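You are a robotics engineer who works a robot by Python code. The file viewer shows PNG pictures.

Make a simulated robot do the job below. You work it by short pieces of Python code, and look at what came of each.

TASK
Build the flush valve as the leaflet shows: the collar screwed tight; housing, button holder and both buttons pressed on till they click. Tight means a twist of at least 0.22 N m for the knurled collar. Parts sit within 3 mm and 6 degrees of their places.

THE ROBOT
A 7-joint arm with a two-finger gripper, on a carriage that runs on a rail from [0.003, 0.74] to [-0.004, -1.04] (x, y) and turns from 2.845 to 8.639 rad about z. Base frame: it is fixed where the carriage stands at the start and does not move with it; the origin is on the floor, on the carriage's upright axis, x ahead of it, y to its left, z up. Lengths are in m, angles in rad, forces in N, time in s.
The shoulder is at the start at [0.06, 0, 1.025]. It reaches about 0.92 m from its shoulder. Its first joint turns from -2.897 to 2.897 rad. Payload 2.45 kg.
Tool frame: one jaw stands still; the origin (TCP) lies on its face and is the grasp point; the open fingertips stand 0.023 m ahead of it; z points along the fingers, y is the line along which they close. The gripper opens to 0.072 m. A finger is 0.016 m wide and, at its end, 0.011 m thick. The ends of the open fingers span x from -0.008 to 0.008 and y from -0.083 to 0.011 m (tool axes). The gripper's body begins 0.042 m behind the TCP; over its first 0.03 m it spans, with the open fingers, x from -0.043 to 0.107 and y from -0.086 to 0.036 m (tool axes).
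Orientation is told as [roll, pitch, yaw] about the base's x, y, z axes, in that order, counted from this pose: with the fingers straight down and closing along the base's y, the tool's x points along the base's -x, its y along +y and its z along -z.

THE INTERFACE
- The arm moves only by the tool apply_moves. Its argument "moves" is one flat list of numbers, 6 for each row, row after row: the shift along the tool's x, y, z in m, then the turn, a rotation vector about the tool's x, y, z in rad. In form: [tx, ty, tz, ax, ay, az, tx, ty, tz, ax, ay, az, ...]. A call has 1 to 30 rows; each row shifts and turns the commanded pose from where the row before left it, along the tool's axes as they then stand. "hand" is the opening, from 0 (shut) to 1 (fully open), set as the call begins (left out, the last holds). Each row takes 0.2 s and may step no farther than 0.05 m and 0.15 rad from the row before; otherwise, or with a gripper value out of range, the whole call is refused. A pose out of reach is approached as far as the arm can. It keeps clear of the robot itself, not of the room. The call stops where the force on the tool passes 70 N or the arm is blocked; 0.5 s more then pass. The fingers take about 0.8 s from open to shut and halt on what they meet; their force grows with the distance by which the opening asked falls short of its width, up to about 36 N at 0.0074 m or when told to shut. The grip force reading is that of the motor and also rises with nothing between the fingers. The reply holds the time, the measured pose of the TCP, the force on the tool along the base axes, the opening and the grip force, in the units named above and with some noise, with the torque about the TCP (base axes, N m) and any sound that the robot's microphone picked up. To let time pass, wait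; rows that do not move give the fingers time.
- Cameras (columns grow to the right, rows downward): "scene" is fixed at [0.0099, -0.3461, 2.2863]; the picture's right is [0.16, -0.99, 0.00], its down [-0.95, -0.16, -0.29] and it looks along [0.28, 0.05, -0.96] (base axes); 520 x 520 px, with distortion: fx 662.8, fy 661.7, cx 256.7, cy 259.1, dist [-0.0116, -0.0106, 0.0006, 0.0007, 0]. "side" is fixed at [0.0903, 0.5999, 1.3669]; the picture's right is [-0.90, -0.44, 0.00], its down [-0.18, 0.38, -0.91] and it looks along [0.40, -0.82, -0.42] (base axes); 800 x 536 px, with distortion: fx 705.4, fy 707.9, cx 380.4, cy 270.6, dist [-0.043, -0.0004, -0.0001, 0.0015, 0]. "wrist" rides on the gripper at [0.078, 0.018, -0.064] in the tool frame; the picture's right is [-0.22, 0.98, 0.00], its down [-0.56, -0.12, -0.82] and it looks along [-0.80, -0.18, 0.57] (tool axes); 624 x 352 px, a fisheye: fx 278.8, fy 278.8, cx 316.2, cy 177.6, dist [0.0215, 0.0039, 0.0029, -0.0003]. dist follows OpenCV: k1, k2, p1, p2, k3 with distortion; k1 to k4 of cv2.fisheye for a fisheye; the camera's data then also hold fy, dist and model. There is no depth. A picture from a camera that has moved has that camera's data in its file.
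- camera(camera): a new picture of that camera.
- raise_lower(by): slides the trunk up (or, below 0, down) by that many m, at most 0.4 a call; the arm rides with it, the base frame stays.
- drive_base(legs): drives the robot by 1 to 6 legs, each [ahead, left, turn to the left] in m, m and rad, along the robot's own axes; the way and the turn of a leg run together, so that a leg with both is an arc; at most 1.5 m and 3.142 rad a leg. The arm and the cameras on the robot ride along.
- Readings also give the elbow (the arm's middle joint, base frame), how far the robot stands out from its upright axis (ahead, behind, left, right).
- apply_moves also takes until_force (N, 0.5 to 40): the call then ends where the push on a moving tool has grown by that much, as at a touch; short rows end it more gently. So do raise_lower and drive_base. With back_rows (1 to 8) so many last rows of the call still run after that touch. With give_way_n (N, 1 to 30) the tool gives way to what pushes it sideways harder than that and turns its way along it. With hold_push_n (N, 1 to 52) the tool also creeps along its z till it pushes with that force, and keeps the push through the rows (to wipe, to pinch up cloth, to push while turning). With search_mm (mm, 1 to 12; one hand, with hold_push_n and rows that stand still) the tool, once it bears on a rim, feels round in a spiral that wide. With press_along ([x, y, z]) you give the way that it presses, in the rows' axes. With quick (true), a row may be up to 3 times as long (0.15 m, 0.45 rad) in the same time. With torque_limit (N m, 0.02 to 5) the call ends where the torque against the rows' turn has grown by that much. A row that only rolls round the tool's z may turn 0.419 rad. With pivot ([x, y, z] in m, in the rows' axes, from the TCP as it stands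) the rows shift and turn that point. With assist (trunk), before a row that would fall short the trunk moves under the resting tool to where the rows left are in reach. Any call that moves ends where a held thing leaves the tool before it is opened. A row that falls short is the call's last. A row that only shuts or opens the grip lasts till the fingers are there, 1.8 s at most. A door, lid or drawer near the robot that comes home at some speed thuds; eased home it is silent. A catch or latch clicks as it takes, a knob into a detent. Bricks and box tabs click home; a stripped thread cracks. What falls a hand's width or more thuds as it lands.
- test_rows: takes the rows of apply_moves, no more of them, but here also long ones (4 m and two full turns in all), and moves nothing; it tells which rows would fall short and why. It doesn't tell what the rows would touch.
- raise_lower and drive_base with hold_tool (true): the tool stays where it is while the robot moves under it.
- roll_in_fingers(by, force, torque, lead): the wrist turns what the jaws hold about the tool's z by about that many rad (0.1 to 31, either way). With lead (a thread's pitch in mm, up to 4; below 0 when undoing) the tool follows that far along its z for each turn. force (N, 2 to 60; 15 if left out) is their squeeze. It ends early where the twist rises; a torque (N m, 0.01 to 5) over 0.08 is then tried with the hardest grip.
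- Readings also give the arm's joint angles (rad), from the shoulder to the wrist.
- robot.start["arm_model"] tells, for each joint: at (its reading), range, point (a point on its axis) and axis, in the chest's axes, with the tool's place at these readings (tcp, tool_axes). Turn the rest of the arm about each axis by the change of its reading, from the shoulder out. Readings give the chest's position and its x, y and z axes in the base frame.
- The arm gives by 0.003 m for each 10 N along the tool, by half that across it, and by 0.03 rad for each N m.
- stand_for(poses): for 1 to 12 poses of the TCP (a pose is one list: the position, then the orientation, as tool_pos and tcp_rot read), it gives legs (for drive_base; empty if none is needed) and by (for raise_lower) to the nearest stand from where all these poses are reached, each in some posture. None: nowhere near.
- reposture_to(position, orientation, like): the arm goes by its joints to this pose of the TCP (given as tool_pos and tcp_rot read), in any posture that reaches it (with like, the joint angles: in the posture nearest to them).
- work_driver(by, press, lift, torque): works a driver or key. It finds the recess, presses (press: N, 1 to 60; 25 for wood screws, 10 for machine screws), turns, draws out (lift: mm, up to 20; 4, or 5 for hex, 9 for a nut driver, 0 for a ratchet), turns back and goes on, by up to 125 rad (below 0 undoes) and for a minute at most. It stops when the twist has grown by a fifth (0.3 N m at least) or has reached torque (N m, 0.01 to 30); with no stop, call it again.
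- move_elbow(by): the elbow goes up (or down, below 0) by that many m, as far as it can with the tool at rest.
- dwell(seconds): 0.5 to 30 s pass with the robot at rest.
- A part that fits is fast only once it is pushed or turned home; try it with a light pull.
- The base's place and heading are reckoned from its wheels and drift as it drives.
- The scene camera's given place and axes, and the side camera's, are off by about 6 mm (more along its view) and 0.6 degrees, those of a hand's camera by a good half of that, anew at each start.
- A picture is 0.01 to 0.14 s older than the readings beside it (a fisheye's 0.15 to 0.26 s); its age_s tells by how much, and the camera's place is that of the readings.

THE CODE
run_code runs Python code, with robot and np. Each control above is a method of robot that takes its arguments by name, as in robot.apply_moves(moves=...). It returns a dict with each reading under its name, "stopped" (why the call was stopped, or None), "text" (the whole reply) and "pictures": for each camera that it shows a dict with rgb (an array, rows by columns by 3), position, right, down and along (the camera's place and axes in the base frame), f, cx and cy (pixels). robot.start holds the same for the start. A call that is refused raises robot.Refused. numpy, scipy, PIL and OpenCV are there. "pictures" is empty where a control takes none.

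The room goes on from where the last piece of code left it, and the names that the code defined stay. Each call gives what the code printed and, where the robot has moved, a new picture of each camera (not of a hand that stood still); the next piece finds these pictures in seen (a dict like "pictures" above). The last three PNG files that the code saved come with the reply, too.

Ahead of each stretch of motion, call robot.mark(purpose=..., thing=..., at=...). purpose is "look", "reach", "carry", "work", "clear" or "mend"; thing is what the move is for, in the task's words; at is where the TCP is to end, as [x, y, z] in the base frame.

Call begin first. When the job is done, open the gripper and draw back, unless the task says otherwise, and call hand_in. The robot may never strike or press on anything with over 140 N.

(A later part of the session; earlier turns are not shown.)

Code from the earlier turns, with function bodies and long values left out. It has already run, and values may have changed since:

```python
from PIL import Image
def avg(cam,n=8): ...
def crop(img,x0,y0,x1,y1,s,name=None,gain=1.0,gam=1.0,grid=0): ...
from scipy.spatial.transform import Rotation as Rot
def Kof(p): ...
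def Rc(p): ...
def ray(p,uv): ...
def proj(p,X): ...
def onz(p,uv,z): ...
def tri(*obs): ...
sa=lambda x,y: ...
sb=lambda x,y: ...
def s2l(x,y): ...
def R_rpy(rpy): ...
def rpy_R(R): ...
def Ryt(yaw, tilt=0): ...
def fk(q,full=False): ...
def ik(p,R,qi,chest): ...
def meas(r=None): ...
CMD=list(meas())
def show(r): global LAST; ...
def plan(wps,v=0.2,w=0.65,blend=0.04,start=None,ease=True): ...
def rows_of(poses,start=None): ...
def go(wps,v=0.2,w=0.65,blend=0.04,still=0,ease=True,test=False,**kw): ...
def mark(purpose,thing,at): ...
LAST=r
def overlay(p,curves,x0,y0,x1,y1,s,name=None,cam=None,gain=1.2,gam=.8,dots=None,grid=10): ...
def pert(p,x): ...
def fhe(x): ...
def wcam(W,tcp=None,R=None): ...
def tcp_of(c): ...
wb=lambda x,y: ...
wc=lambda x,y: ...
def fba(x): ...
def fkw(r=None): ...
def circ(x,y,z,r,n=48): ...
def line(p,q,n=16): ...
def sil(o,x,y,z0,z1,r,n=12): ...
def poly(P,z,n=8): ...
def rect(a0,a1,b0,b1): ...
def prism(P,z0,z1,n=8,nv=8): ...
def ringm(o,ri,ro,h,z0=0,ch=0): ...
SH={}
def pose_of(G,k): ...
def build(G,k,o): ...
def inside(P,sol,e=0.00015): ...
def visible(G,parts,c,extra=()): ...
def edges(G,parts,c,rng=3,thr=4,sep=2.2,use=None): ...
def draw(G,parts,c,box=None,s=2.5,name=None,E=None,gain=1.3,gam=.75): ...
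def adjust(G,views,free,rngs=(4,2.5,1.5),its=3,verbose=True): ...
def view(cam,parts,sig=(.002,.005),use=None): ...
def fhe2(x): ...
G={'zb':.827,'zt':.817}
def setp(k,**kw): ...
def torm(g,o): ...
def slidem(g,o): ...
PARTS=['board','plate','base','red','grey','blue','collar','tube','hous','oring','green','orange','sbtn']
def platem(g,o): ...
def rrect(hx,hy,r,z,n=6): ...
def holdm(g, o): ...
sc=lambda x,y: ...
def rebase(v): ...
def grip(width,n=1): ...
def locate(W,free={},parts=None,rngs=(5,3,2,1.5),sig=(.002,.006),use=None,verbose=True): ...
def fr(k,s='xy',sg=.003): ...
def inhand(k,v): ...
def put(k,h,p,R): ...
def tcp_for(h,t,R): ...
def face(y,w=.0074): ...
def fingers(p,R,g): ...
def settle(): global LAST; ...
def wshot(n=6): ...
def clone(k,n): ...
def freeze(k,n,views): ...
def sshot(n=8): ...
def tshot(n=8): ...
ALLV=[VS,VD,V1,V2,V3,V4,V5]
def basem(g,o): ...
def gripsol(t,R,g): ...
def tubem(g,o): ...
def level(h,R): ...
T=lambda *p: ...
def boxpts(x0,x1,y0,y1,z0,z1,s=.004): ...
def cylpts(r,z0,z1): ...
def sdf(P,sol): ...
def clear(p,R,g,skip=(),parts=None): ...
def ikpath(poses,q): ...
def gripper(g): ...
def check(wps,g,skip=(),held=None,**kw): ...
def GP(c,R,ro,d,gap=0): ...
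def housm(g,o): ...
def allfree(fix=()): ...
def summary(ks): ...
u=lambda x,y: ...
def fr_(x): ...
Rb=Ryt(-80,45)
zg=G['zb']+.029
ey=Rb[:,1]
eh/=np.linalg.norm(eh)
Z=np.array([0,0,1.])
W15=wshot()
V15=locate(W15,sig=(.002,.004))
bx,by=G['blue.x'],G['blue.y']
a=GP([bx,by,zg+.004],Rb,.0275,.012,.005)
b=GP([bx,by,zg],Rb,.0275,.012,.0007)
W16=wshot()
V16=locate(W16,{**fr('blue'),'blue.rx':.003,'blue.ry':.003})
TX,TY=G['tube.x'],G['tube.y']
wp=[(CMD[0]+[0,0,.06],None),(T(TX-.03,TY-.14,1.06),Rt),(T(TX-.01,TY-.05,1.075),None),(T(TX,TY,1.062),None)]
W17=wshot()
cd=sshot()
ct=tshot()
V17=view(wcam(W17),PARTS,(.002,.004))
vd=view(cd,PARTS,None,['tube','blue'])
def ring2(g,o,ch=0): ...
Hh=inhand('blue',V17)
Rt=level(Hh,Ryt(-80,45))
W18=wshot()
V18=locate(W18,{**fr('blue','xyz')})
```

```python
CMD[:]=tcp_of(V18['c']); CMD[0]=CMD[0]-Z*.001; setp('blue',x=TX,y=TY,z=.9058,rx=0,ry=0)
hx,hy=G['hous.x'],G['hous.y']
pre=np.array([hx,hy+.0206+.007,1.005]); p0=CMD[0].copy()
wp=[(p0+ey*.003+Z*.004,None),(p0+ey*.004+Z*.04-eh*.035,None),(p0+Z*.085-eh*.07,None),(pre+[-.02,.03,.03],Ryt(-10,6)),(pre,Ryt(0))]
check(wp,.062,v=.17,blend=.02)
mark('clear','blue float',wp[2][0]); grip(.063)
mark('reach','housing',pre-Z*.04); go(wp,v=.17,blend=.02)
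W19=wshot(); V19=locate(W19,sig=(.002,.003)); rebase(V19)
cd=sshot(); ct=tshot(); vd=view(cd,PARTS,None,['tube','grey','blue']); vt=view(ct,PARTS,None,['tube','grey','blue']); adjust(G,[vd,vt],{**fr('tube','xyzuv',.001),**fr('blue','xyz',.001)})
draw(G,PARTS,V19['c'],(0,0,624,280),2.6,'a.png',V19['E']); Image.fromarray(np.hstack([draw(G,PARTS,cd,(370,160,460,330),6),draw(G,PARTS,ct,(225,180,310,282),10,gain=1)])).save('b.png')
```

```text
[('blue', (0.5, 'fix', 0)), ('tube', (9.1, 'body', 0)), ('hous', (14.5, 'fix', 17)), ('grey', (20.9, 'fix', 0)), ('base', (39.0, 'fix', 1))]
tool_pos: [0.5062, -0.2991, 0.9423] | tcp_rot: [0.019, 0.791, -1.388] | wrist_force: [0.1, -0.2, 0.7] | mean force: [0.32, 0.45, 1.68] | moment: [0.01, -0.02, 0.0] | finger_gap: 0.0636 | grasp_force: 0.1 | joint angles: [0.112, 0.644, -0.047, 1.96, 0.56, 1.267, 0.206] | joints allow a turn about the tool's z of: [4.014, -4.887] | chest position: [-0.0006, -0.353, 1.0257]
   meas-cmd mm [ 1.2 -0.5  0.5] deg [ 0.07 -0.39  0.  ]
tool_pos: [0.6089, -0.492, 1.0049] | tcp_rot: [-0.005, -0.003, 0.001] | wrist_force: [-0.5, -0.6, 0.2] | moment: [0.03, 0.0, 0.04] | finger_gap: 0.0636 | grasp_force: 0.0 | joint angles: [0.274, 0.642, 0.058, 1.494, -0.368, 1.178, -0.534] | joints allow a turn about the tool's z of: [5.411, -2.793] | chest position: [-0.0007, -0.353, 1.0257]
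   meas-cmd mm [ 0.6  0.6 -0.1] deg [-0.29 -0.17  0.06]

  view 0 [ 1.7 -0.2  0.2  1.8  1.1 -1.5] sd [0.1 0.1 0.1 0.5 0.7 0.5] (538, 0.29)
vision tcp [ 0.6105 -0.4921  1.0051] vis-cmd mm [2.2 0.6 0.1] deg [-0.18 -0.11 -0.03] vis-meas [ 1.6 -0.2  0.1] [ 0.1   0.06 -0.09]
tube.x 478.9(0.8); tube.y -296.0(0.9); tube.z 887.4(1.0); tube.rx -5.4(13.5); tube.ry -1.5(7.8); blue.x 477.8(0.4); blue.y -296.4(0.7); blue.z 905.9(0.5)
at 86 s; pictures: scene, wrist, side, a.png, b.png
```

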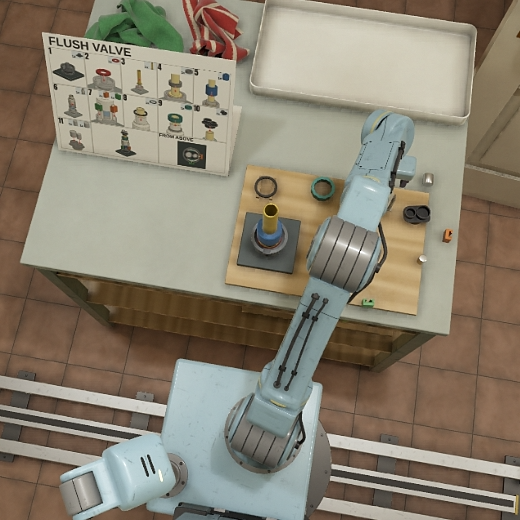

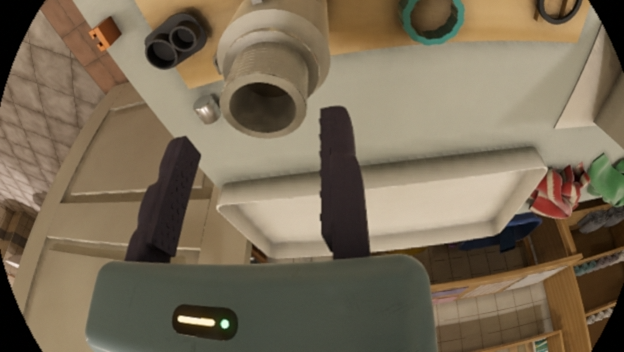

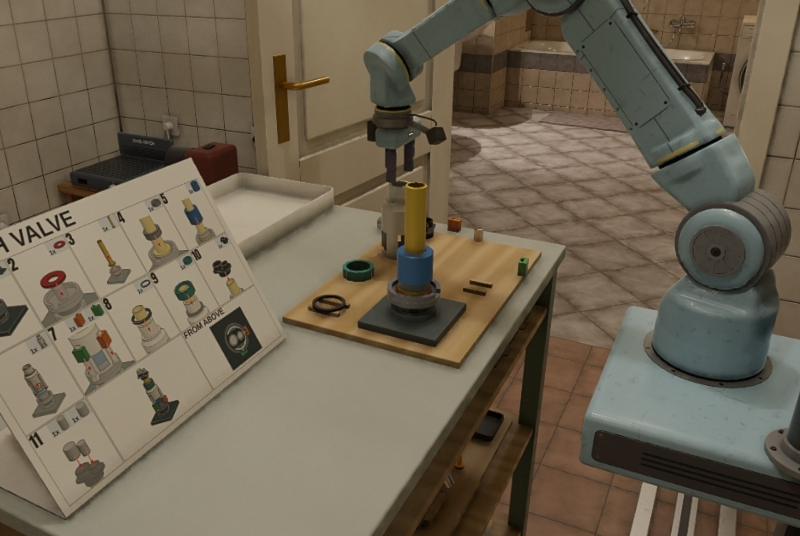

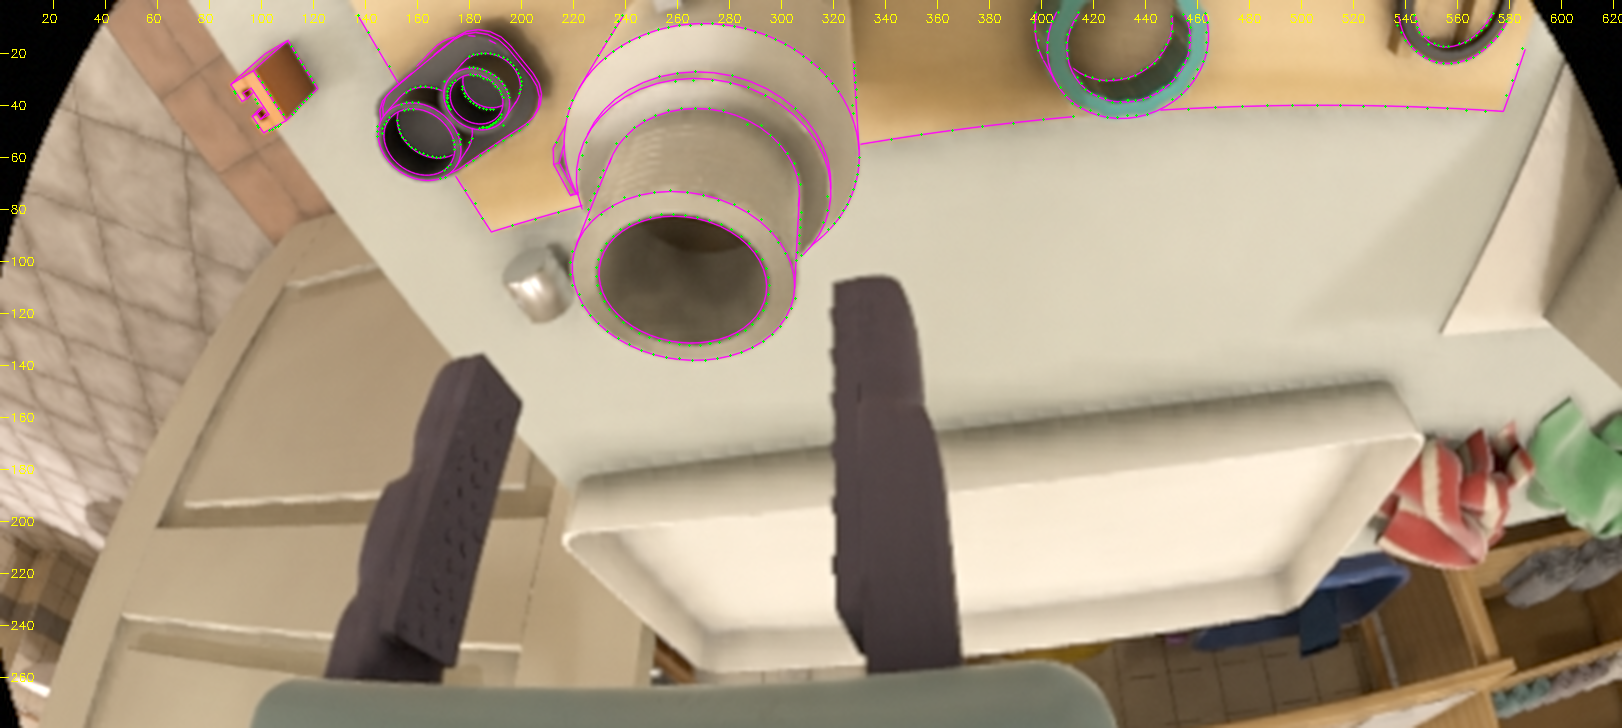

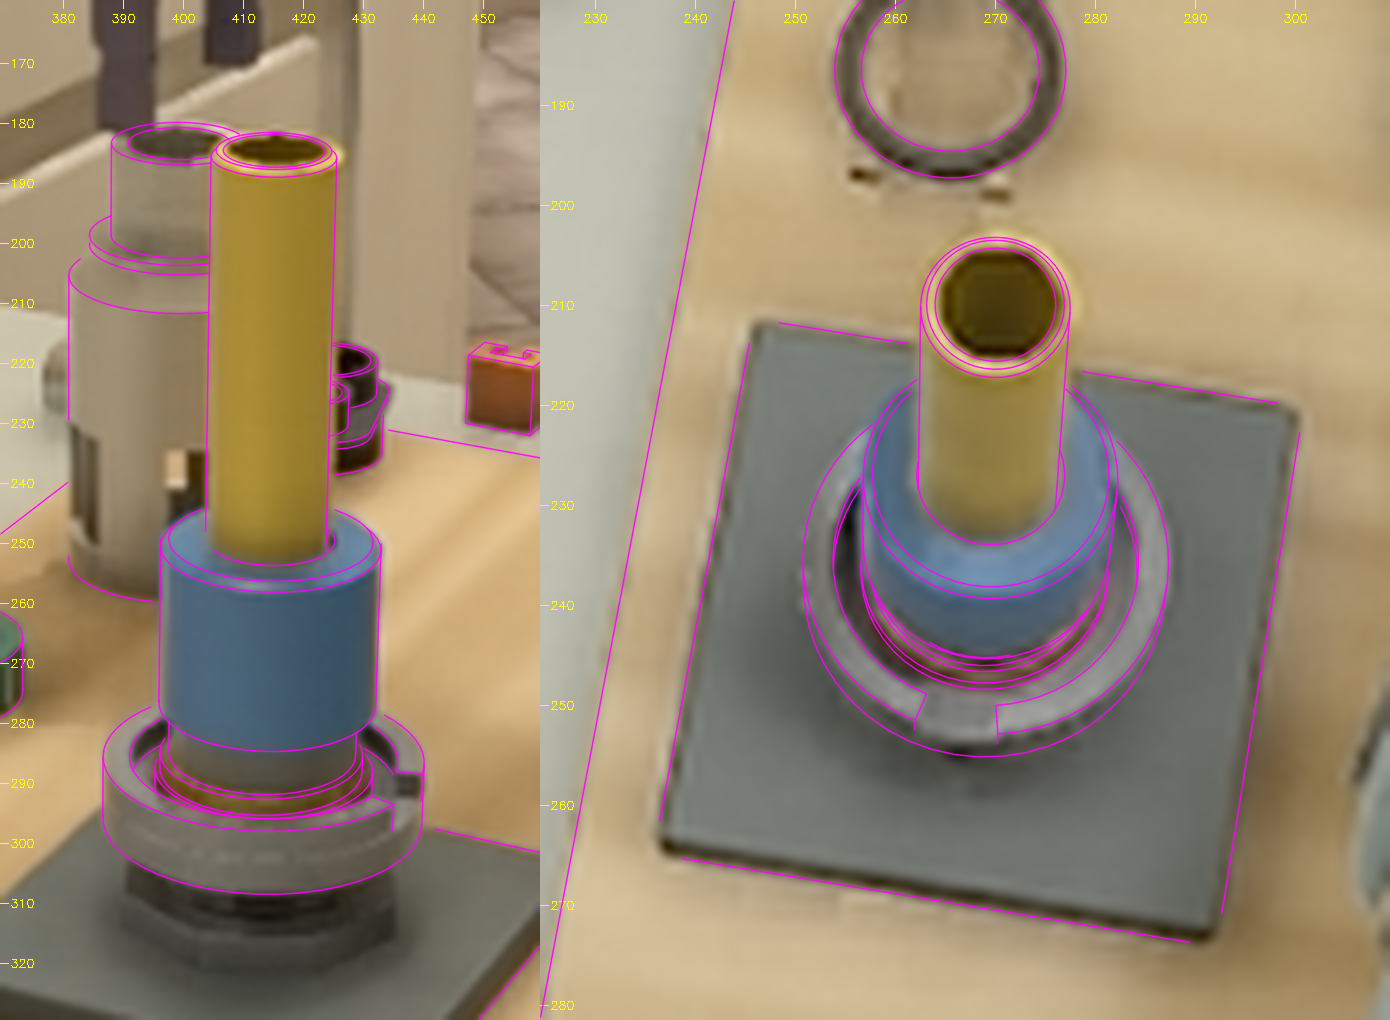

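```python
setp('tube',x=.4787,y=-.2963,rx=0,ry=0)
V19['sig']=(.001,.003); V19['parts']=['tube#f' if p=='tube' else p for p in V19['parts']]; ALLV.append(V19)
for a in('ws','wl','tl','tb'): G['orange.'+a]=G['green.'+a]
fre=allfree(fix=('tube','tube#f')); fre.pop('tube.ro')
adjust(G,ALLV,fre,rngs=(2,1.5),its=2,verbose=False); summary(['base','green','hous','holder','orange','sbtn','oring','collar']); print(G['zb'],G['zt'],[v['rms'] for v in ALLV])
freeze('hous','hous#0',ALLV); rebase(V19); hx,hy=G['hous.x'],G['hous.y']
b=np.array([hx,hy+.0208,G['zb']+.132])
mark('reach','housing',b)
go([(b+[0,.004,.004],Ryt(0)),(b,None)],v=.05,blend=.003,hand=.052/.072)
grip(.030)
W20=wshot(); print(LAST['mean force']); V20=locate(W20,{**fr('hous'),'hous.rx':.005,'hous.ry':.003},sig=(.002,.003)); Hh=inhand('hous',V20); rebase(V20)
draw(G,PARTS,V20['c'],(100,0,500,230),4,'a.png',V20['E']);pass
```

```text
base x=478.5 y=-296.1 z=890.6 ro=40.9 ri=34.2 d=7.6 rp=12.0 hp=23.1 rt=8.9 hb=17.5 nw=9.3 a=-3.7
green t=7.1 w=12.4 h=25.8 ws=7.7 wl=3.8 tl=3.1 tb=7.1 x=373.1 y=-537.3 a=114.0
hous x=608.3 y=-520.0 a=-3.3 ro=33.5 h1=94.8 rs=27.0 h2=107.7 rn=20.8 ri=16.1 h=137.0 xr=41.4 wr=7.1 hr=85.0 tr=3.1 ht=4.9 cw=2.1 ct=0.8 xk=45.9 wk=6.0 hk=11.6
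holder x=603.0 y=-623.2 a=3365.8 r0=20.7 h0=14.1 h1=16.0 h2=27.8 hx=20.2 hy=31.0 rc=14.1 yl=13.7 ys=-16.1 rl=14.0 rs=9.8 w=2.3
orange t=7.1 w=12.2 h=25.2 ws=7.6 wl=3.9 tl=2.9 tb=7.6 x=566.7 y=-702.7 a=-1606.9
sbtn x=495.1 y=-646.9 ro=8.5 h=25.1
oring x=613.7 y=-266.6 z=839.8 R=24.2 r=3.1
collar x=631.5 y=-399.9 ri=21.0 ro=27.4 h=17.6 zc=1.3
0.8323845296472799 0.8207891156004659 [(818, 0.12), (904, 0.13), (1005, 0.13), (774, 0.13), (598, 0.15), (743, 0.13), (657, 0.13), (779, 0.14), (642, 0.13), (448, 0.13), (506, 0.17), (617, 0.14), (414, 0.23), (529, 0.22)]
vision tcp [ 0.6101 -0.4917  1.0054] vis-cmd mm [-0.4  0.4  0.3] deg [-0.03 -0.12  0.02] vis-meas [1.2 0.2 0.4] [ 0.08 -0.05 -0.07]
tool_pos: [0.6076, -0.5011, 0.9654] | tcp_rot: [0.005, -0.001, 0.0] | wrist_force: [-0.4, 0.6, -0.5] | moment: [0.03, 0.01, 0.02] | finger_gap: 0.0513 | grasp_force: 0.0 | joint angles: [0.295, 0.693, 0.061, 1.534, -0.332, 1.072, -0.517] | joints allow a turn about the tool's z of: [5.411, -2.967] | chest position: [-0.0006, -0.3531, 1.0257]
   meas-cmd mm [-0.7 -1.9  1. ] deg [ 0.29 -0.06  0.  ]
tool_pos: [0.6081, -0.5012, 0.9653] | tcp_rot: [0.003, -0.001, 0.0] | wrist_force: [-0.2, -0.7, -0.4] | mean force: [0.67, -0.04, 0.23] | moment: [-0.02, -0.05, 0.0] | finger_gap: 0.0407 | grasp_force: 35.4 | joint angles: [0.295, 0.695, 0.059, 1.534, -0.333, 1.072, -0.517] | joints allow a turn about the tool's z of: [5.411, -2.967] | chest position: [-0.0006, -0.353, 1.0257]
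   meas-cmd mm [-0.2 -2.   0.9] deg [ 0.17 -0.06  0.  ]
[0.35, -0.32, -0.32]
hous.x 608.2(0.2); hous.y -520.7(0.2); hous.rx 2.2(1.5); hous.ry 0.9(2.0)
  view 0 [ 0.5  0.4 -0.8  1.  -0.2 -0.2] sd [0.3 0.3 0.2 0.8 1.7 0.5] (627, 0.23)
in hand [  0.59 -20.41 132.05] axis [-0.0022  0.0018 -1.    ] xdir [-1.     -0.0032  0.0022]
vision tcp [ 0.6086 -0.5008  0.9645] vis-cmd mm [ 0.4 -1.6  0.1] deg [ 0.23 -0.07 -0.01] vis-meas [ 0.5  0.4 -0.8] [ 0.06 -0.01 -0.01]
at 89 s; pictures: scene, wrist, side, a.png
```

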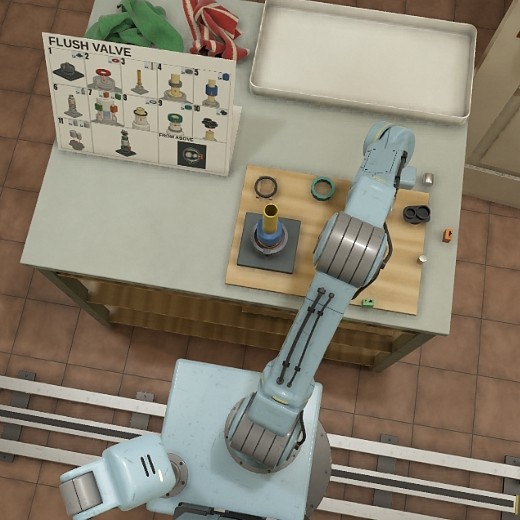

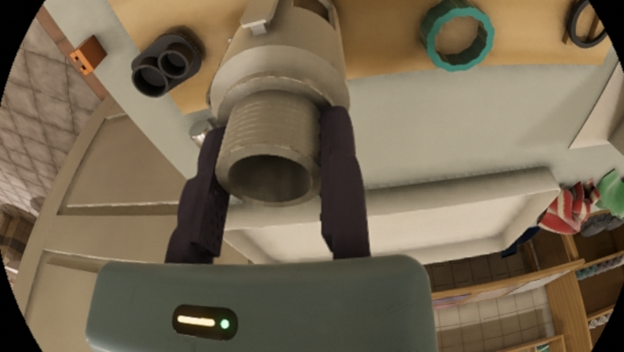

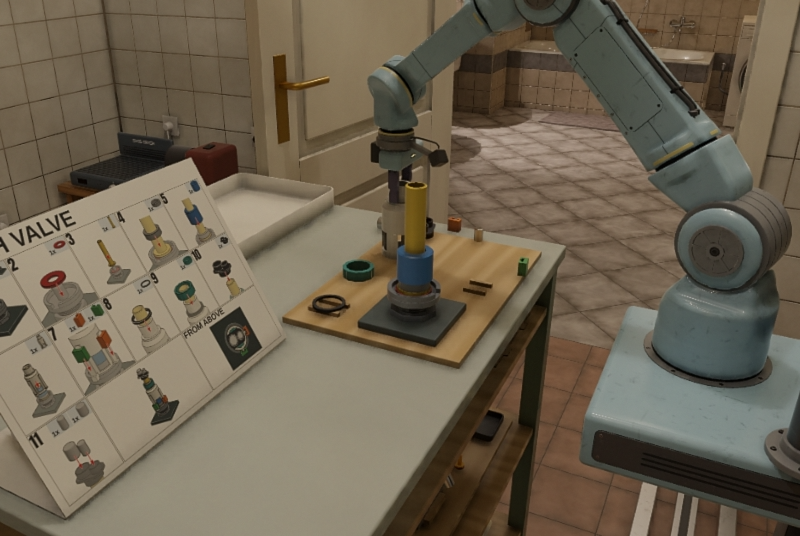

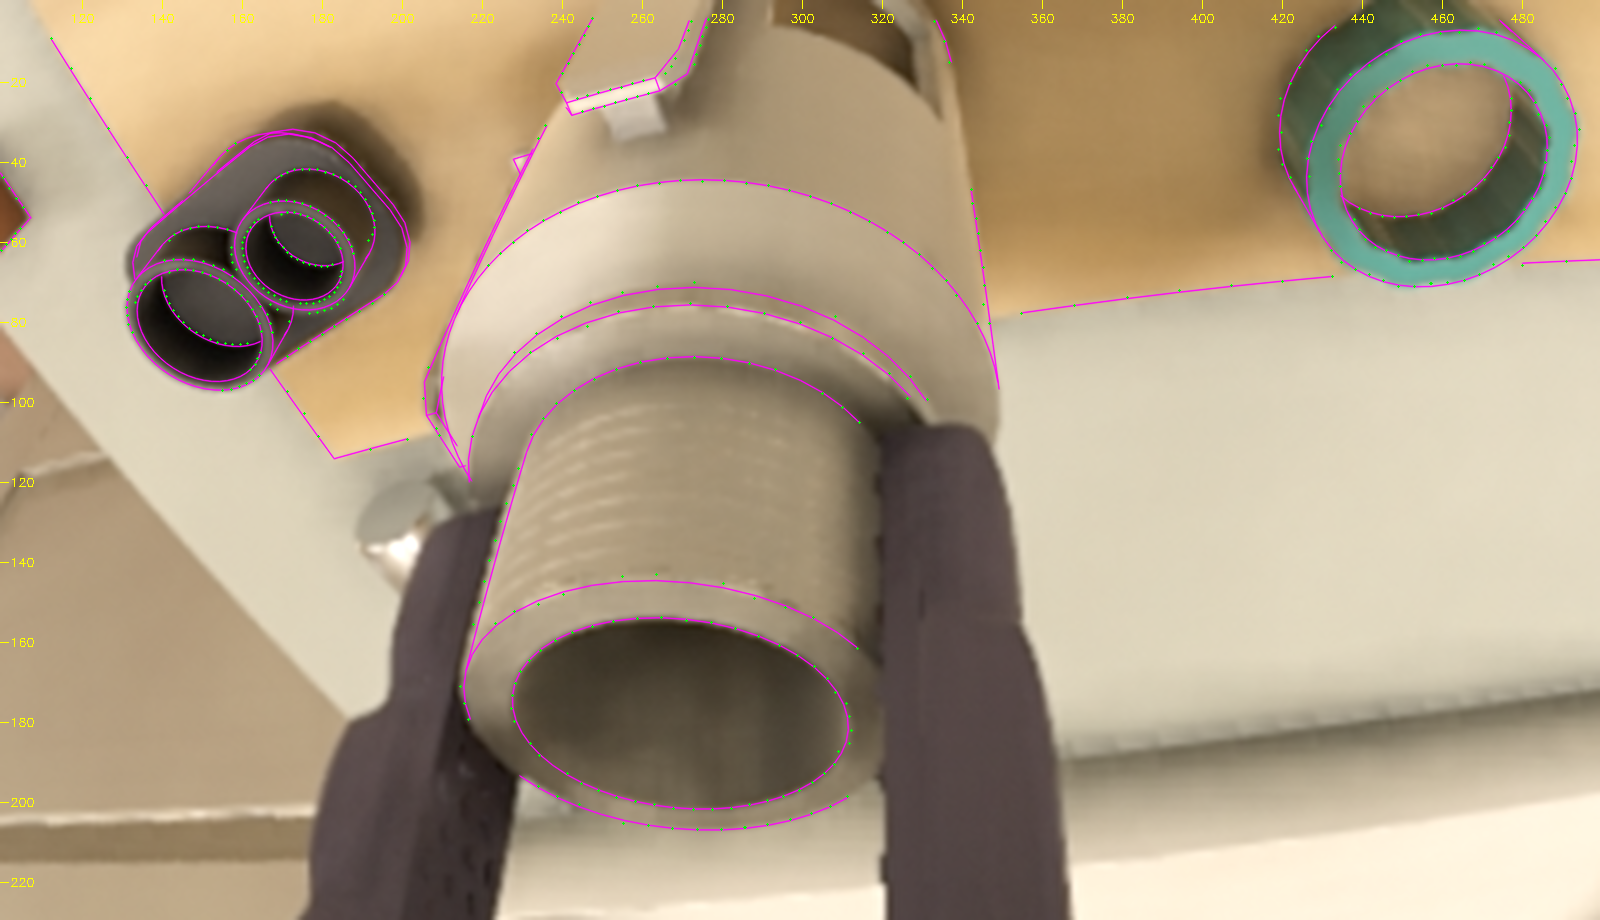

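```python
Rt=Rot.from_euler('z',G['base.a']).as_matrix()@Hh[1].T
BX,BY=G['base.x'],G['base.y']
wp=[(CMD[0]+Z*.06,None),(T(BX+.07,BY-.12,1.06),Rt),(T(BX+.02,BY-.035,1.08),None),(T(BX,BY,1.072),None),(T(BX,BY,.963),None)]
go(wp,test=True,v=.15,blend=.02)
mark('carry','housing',T(BX,BY,.883)); go(wp,v=.15,blend=.02)
W21=wshot(); cd=sshot(); put('hous',Hh,*meas())
V21=view(wcam(W21),PARTS,(.002,.004)); vd=view(cd,PARTS,None,['hous']); adjust(G,[V21,vd],{**fr('hous','xyz'),'hous.rx':.007,'hous.ry':.007,'hous.a':.01},rngs=(5,3,2,1.5)); H2=inhand('hous',V21); rebase(V21); print(BX,BY)
draw(G,PARTS,V21['c'],(60,0,500,230),3.6,'a.png',V21['E']); draw(G,PARTS,cd,(360,140,470,330),7,'b.png',vd['E']);pass
```

```text
20 every row is in reach
tool_pos: [0.4774, -0.2744, 1.0939] | tcp_rot: [-0.003, -0.005, 0.001] | wrist_force: [-0.2, 0.2, -0.4] | moment: [0.01, 0.01, 0.0] | finger_gap: 0.0407 | grasp_force: 36.6 | joint angles: [-0.061, 0.23, 0.157, 1.894, -0.375, 1.197, -0.096] | joints allow a turn about the tool's z of: [3.316, -3.491] | chest position: [-0.0005, -0.353, 1.0257]
   meas-cmd mm [-1.4  1.5 -1.2] deg [-0.27 -0.16  0.09]
hous.x 476.3(0.2); hous.y -295.3(0.3); hous.z 963.1(0.2); hous.rx -4.7(1.7); hous.ry -0.2(2.0); hous.a -13.6(3.2)
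  view 0 [-0.8  0.1  0.9 -0.4 -1.8 -1.5] sd [0.3 0.4 0.3 0.8 1.  0.9] (425, 0.15)
in hand [  0.86 -20.36 132.09] axis [-0.0046  0.0013 -1.    ] xdir [-0.9999 -0.0131  0.0045]
vision tcp [ 0.4765 -0.2745  1.0951] vis-cmd mm [-2.3  1.4  0. ] deg [-0.3  -0.15  0.  ] vis-meas [-0.7 -0.   1. ] [-0.02 -0.1  -0.08]
0.4785168130332465 -0.2960944880464705
at 93 s; pictures: scene, wrist, side, a.png, b.png
```

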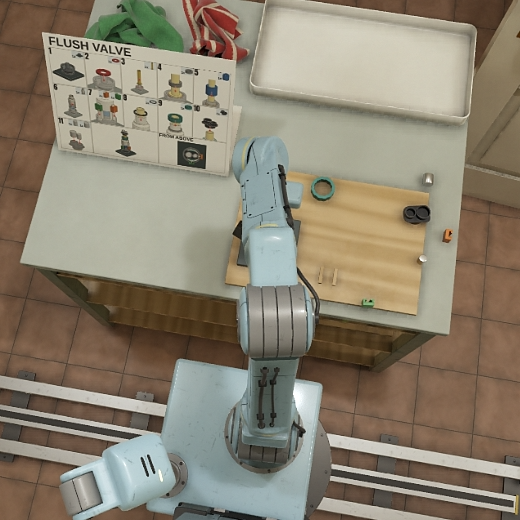

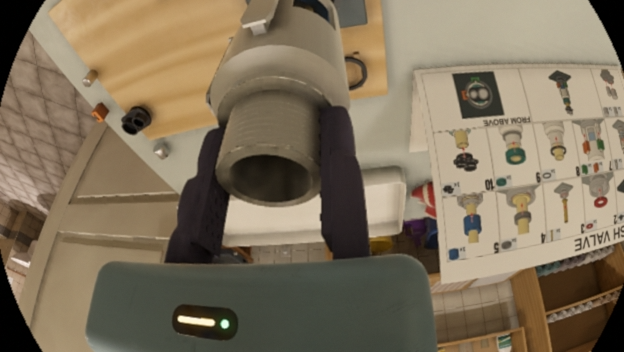

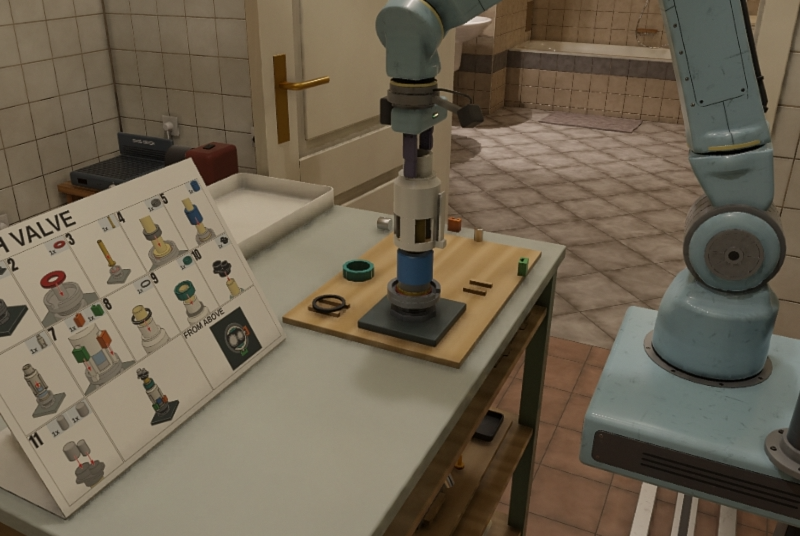

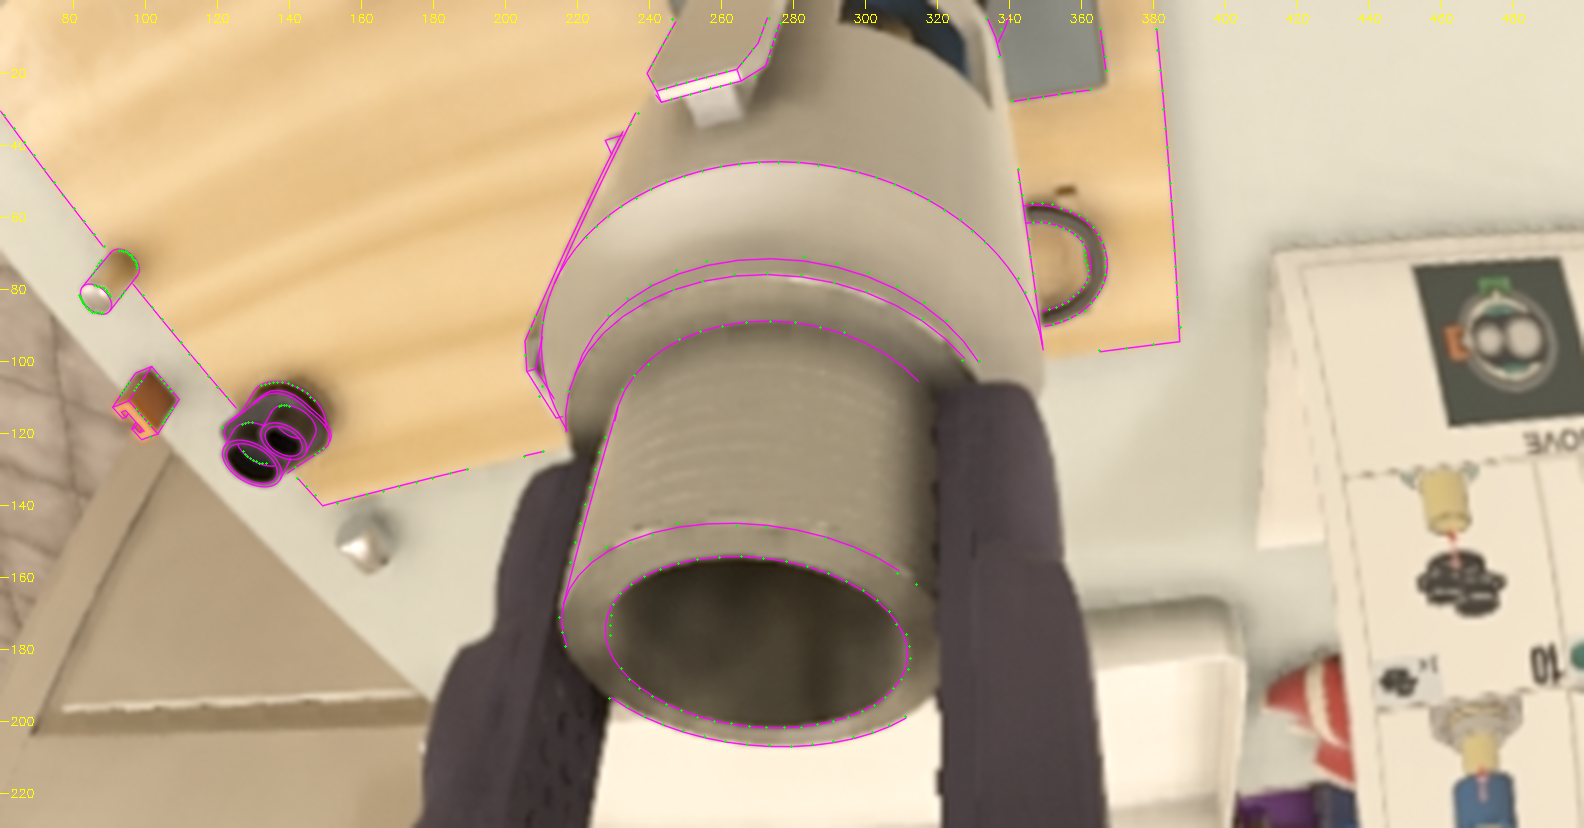

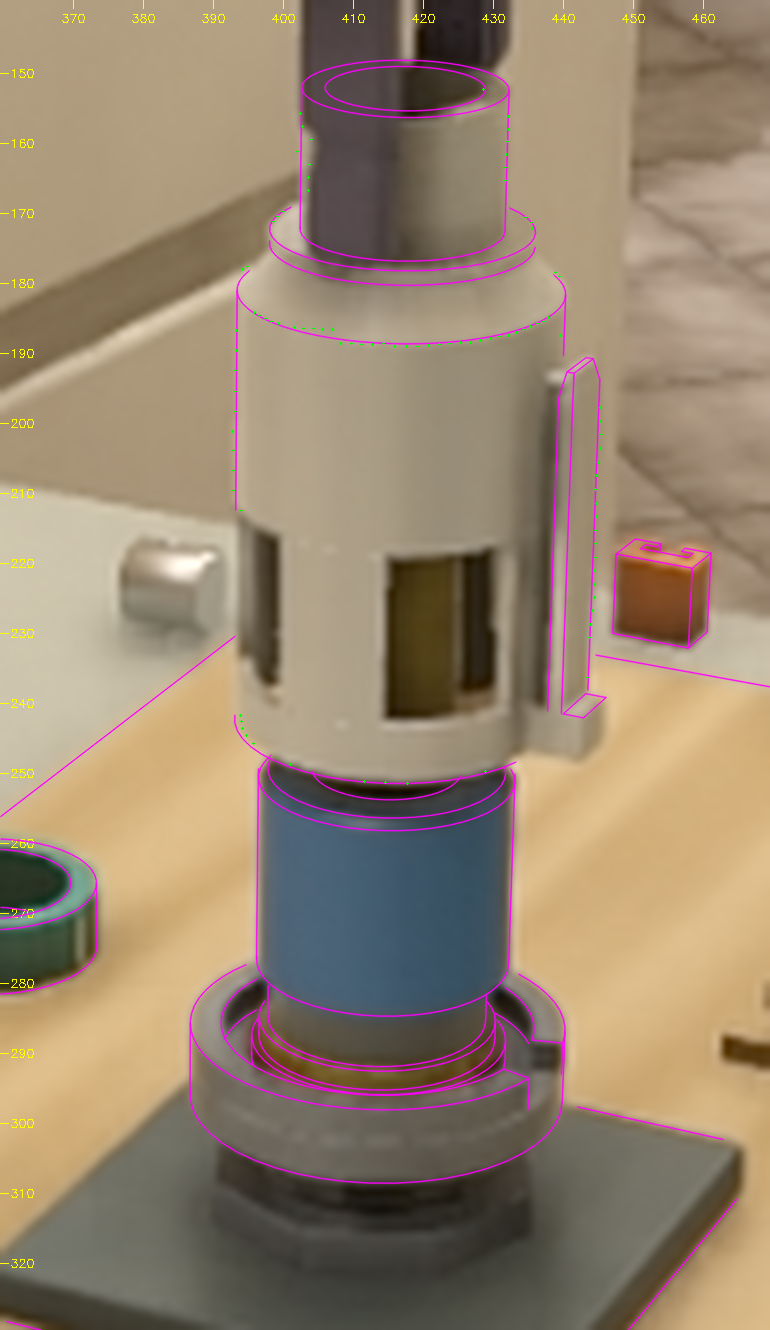

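```python
D21=cd
Hh=H2; Rt=Rot.from_euler('z',G['base.a']).as_matrix()@Hh[1].T
mark('carry','housing',T(BX,BY,.883))
r=go([(T(BX,BY,.956),Rt),(T(BX,BY,.895),None)],v=.03,blend=.002,until_force=5)
W22=wshot(); print(LAST['mean force']); cd=sshot(); put('hous',Hh,*meas())
V22=view(wcam(W22),PARTS,(.002,.004)); vd=view(cd,PARTS,None,['hous']); adjust(G,[V22,vd],{**fr('hous','xyz'),'hous.rx':.007,'hous.ry':.007,'hous.a':.01},rngs=(5,3,2,1.5)); H2=inhand('hous',V22); rebase(V22); print(BX,BY)
draw(G,PARTS,cd,(360,160,470,330),7,'b.png',vd['E']);pass
```

```text
tool_pos: [0.48, -0.2755, 1.0263] | tcp_rot: [0.004, -0.002, 0.008] | wrist_force: [0.1, -0.2, -1.1] | moment: [0.02, -0.02, 0.0] | finger_gap: 0.0407 | grasp_force: 35.6 | joint angles: [-0.063, 0.321, 0.15, 1.997, -0.312, 0.963, -0.026] | joints allow a turn about the tool's z of: [5.411, -3.491] | chest position: [-0.0006, -0.353, 1.0257]
   meas-cmd mm [ 1.4  0.4 -0.8] deg [ 0.16  0.15 -0.08]
[-0.1, -0.14, -0.9]
hous.x 479.2(0.3); hous.y -295.0(0.2); hous.z 895.2(0.2); hous.rx 6.5(2.0); hous.ry 0.2(2.9); hous.a -4.3(3.1)
  view 0 [-0.8 -0.3  1.1  3.1 -1.1  1.5] sd [0.2 0.1 0.1 0.4 0.7 0.6] (448, 0.23)
in hand [  0.75 -20.31 132.06] axis [-0.0033  0.0006 -1.    ] xdir [-0.9999 -0.0138  0.0033]
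vision tcp [ 0.4793 -0.2756  1.0274] vis-cmd mm [0.7 0.3 0.3] deg [0.33 0.08 0.  ] vis-meas [-0.7 -0.   1.1] [ 0.18 -0.06  0.09]
0.4785168130332465 -0.2960944880464705
at 97 s; pictures: scene, wrist, side, b.png
```

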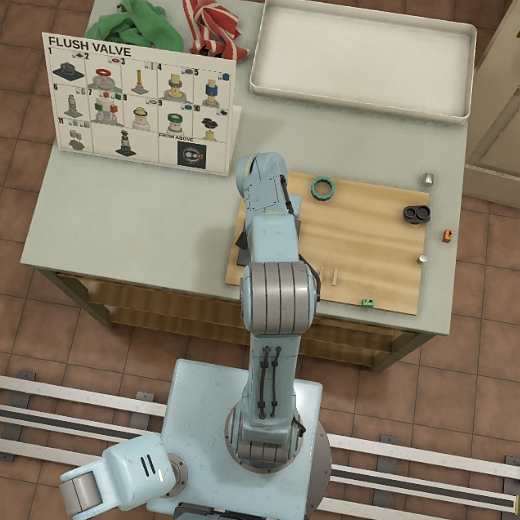

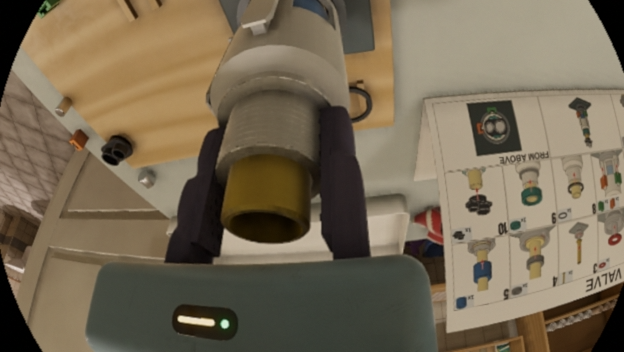

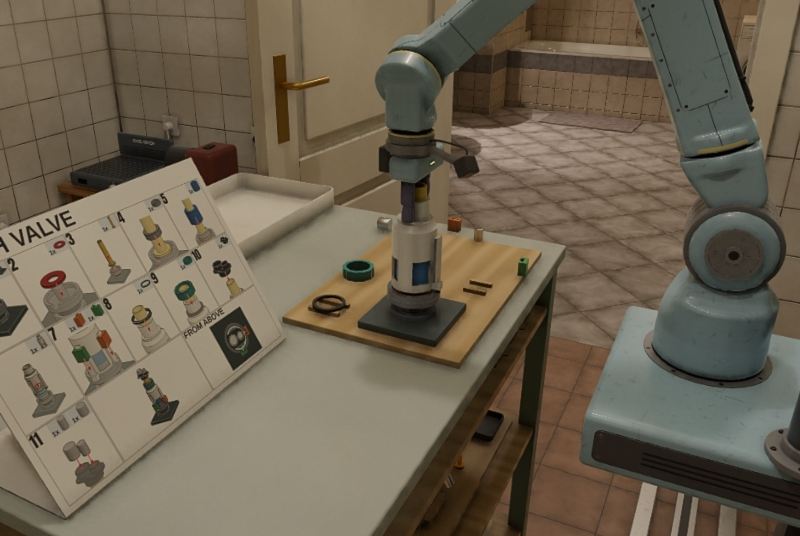

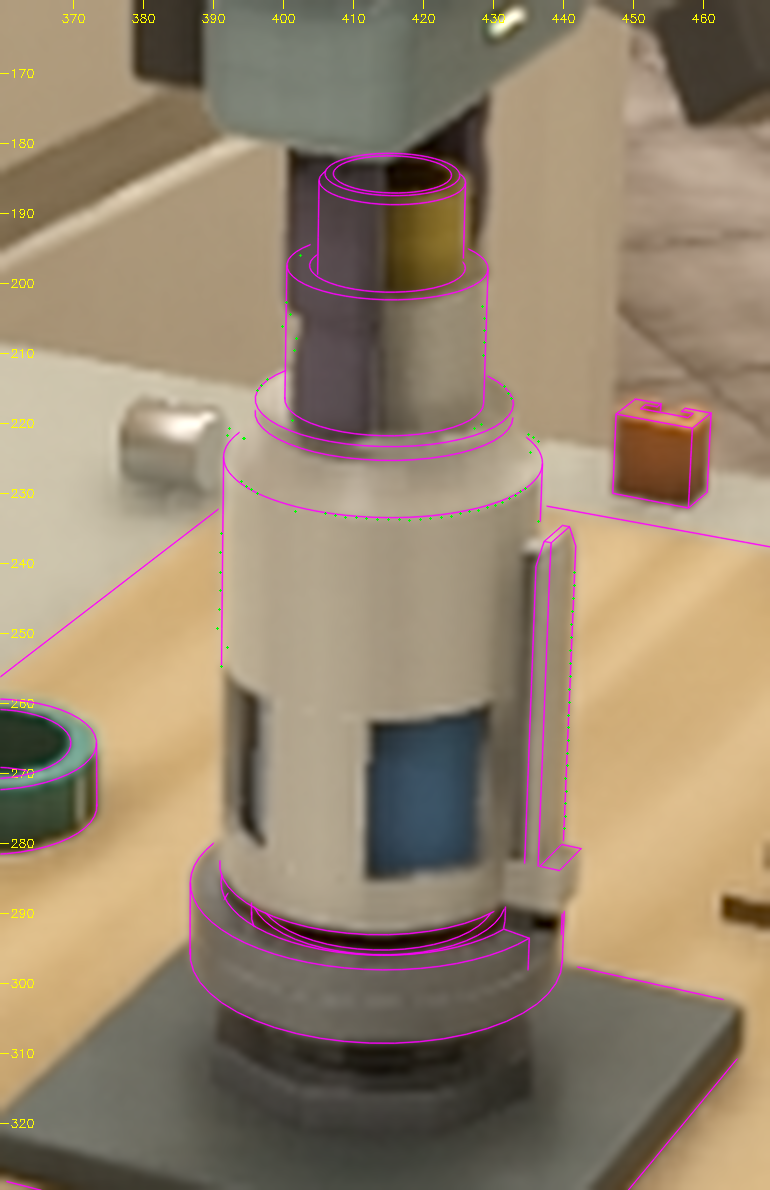

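```python
Hh=H2; Rt=CMD[1].copy()
mark('carry','housing',T(BX,BY,.883))
r=go([(T(BX,BY,.8935),Rt),(T(BX,BY,.881),None)],v=.008,blend=.0005,until_force=6)
def hmeas(k='hous',ex={'rx':.007,'ry':.007,'a':.01}):
    W=wshot(); print('F',LAST['mean force'],'M',LAST['moment'],LAST.get('sound')); cd=sshot(); put(k,Hh,*meas())
    V=view(wcam(W),PARTS,(.002,.004)); vd=view(cd,PARTS,None,[k]); adjust(G,[V,vd],{**fr(k,'xyz'),**{k+'.'+a:b for a,b in ex.items()}},rngs=(5,3,2,1.5)); H=inhand(k,V); print('tcp',tcp_of(V['c'])[0]); return V,vd,H
V23,vd,H2=hmeas()
draw(G,PARTS,vd['c'],(375,240,455,320),9,'b.png',vd['E']);pass
```

```text
STOPPED stopped in row 12: the force on the tool changed by as much as was asked; the commanded pose now lies on the row's line, as far along as the tool got
tool_pos: [0.4785, -0.2764, 1.0158] | tcp_rot: [0.003, -0.001, 0.008] | wrist_force: [0.9, 2.8, -1.2] | moment: [-0.14, 0.01, -0.04] | finger_gap: 0.0407 | grasp_force: 36.0 | joint angles: [-0.068, 0.339, 0.147, 2.016, -0.309, 0.923, -0.007] | joints allow a turn about the tool's z of: [5.411, -3.665] | chest position: [-0.0005, -0.3528, 1.0257] | heard: snap | stopped in row 12: the force on the tool changed by as much as was asked; the commanded pose now lies on the row's line, as far along as the tool got
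   meas-cmd mm [0. 0. 0.] deg [-0.23  0.12 -0.09]
F [0.4, 2.6, -1.59] M [-0.13, 0.03, -0.04] None
hous.x 478.5(0.3); hous.y -295.8(0.2); hous.z 882.8(0.3); hous.rx 1.4(2.1); hous.ry 1.4(3.1); hous.a -4.5(3.1)
  view 0 [ 0.1  0.5 -1.1 -0.6 -1.8  1.6] sd [0.2 0.1 0.1 0.4 0.7 0.6] (419, 0.2)
in hand [  0.86 -20.31 132.04] axis [-0.0042  0.001  -1.    ] xdir [-0.9999 -0.0141  0.0042]
tcp [ 0.4788 -0.2758  1.0149]
at 101 s; pictures: scene, wrist, side, b.png
```

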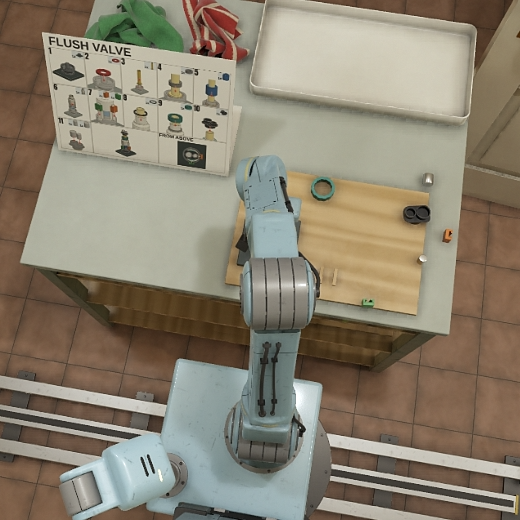

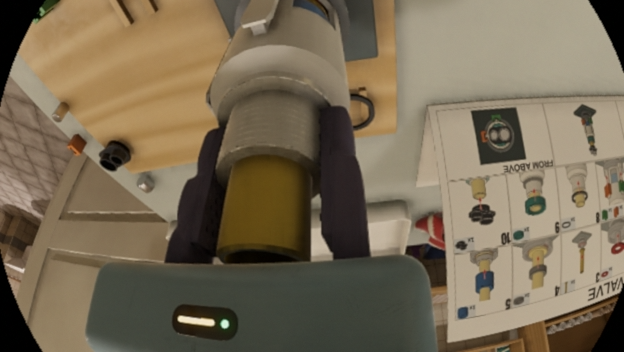

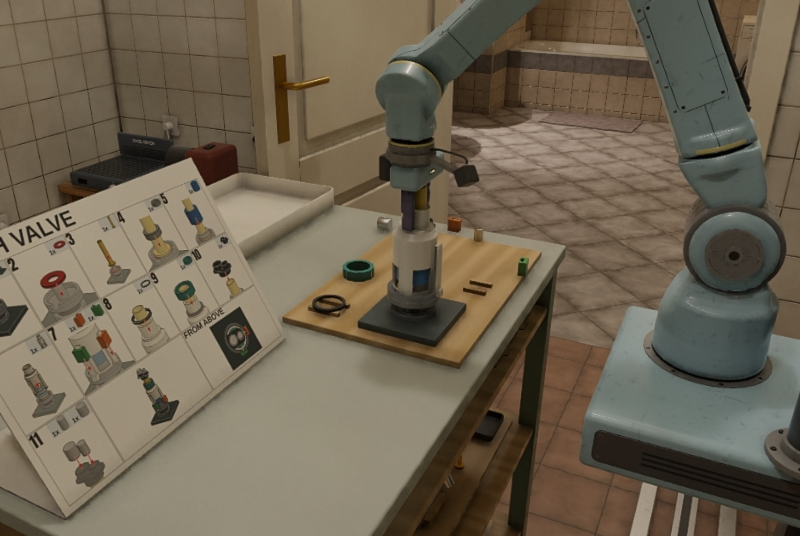

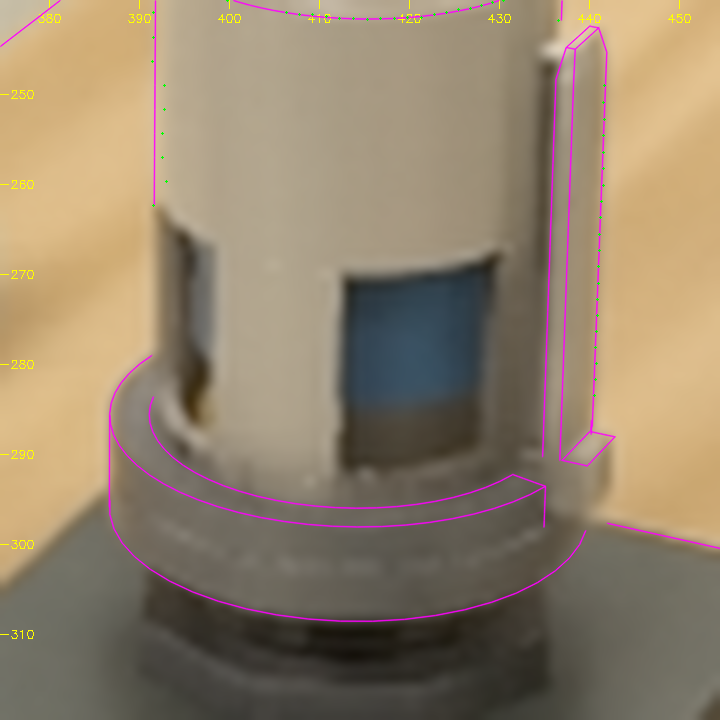

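```python
CMD[0]=tcp_of(V23['c'])[0]
mark('work','housing',CMD[0]+Z*.002)
r=go([(CMD[0]+Z*.0018,None)],v=.006,still=2)
V24,vd,H2=hmeas()
```

```text
tool_pos: [0.4785, -0.2765, 1.0158] | tcp_rot: [0.003, -0.001, 0.008] | wrist_force: [0.1, 4.2, -7.6] | mean force: [0.55, 3.36, -7.56] | moment: [-0.08, -0.06, -0.04] | finger_gap: 0.0407 | grasp_force: 35.9 | joint angles: [-0.066, 0.337, 0.147, 2.016, -0.309, 0.923, -0.009] | joints allow a turn about the tool's z of: [5.411, -3.665] | chest position: [-0.0003, -0.3527, 1.0257]
   meas-cmd mm [-0.3 -0.7 -0.9] deg [-0.23  0.12 -0.09]
F [-0.31, 3.51, -7.62] M [-0.12, -0.05, -0.02] None
hous.x 478.4(0.3); hous.y -295.8(0.2); hous.z 882.8(0.2); hous.rx 1.7(2.1); hous.ry 1.7(3.1); hous.a -4.3(3.1)
  view 0 [ 0.1  0.6 -1.1 -0.4 -1.7  1.6] sd [0.2 0.1 0.1 0.4 0.7 0.6] (423, 0.17)
in hand [  0.9  -20.3  132.04] axis [-0.0044  0.0009 -1.    ] xdir [-0.9999 -0.014   0.0044]
tcp [ 0.4787 -0.2758  1.0149]
at 103 s; pictures: scene, wrist, side
```

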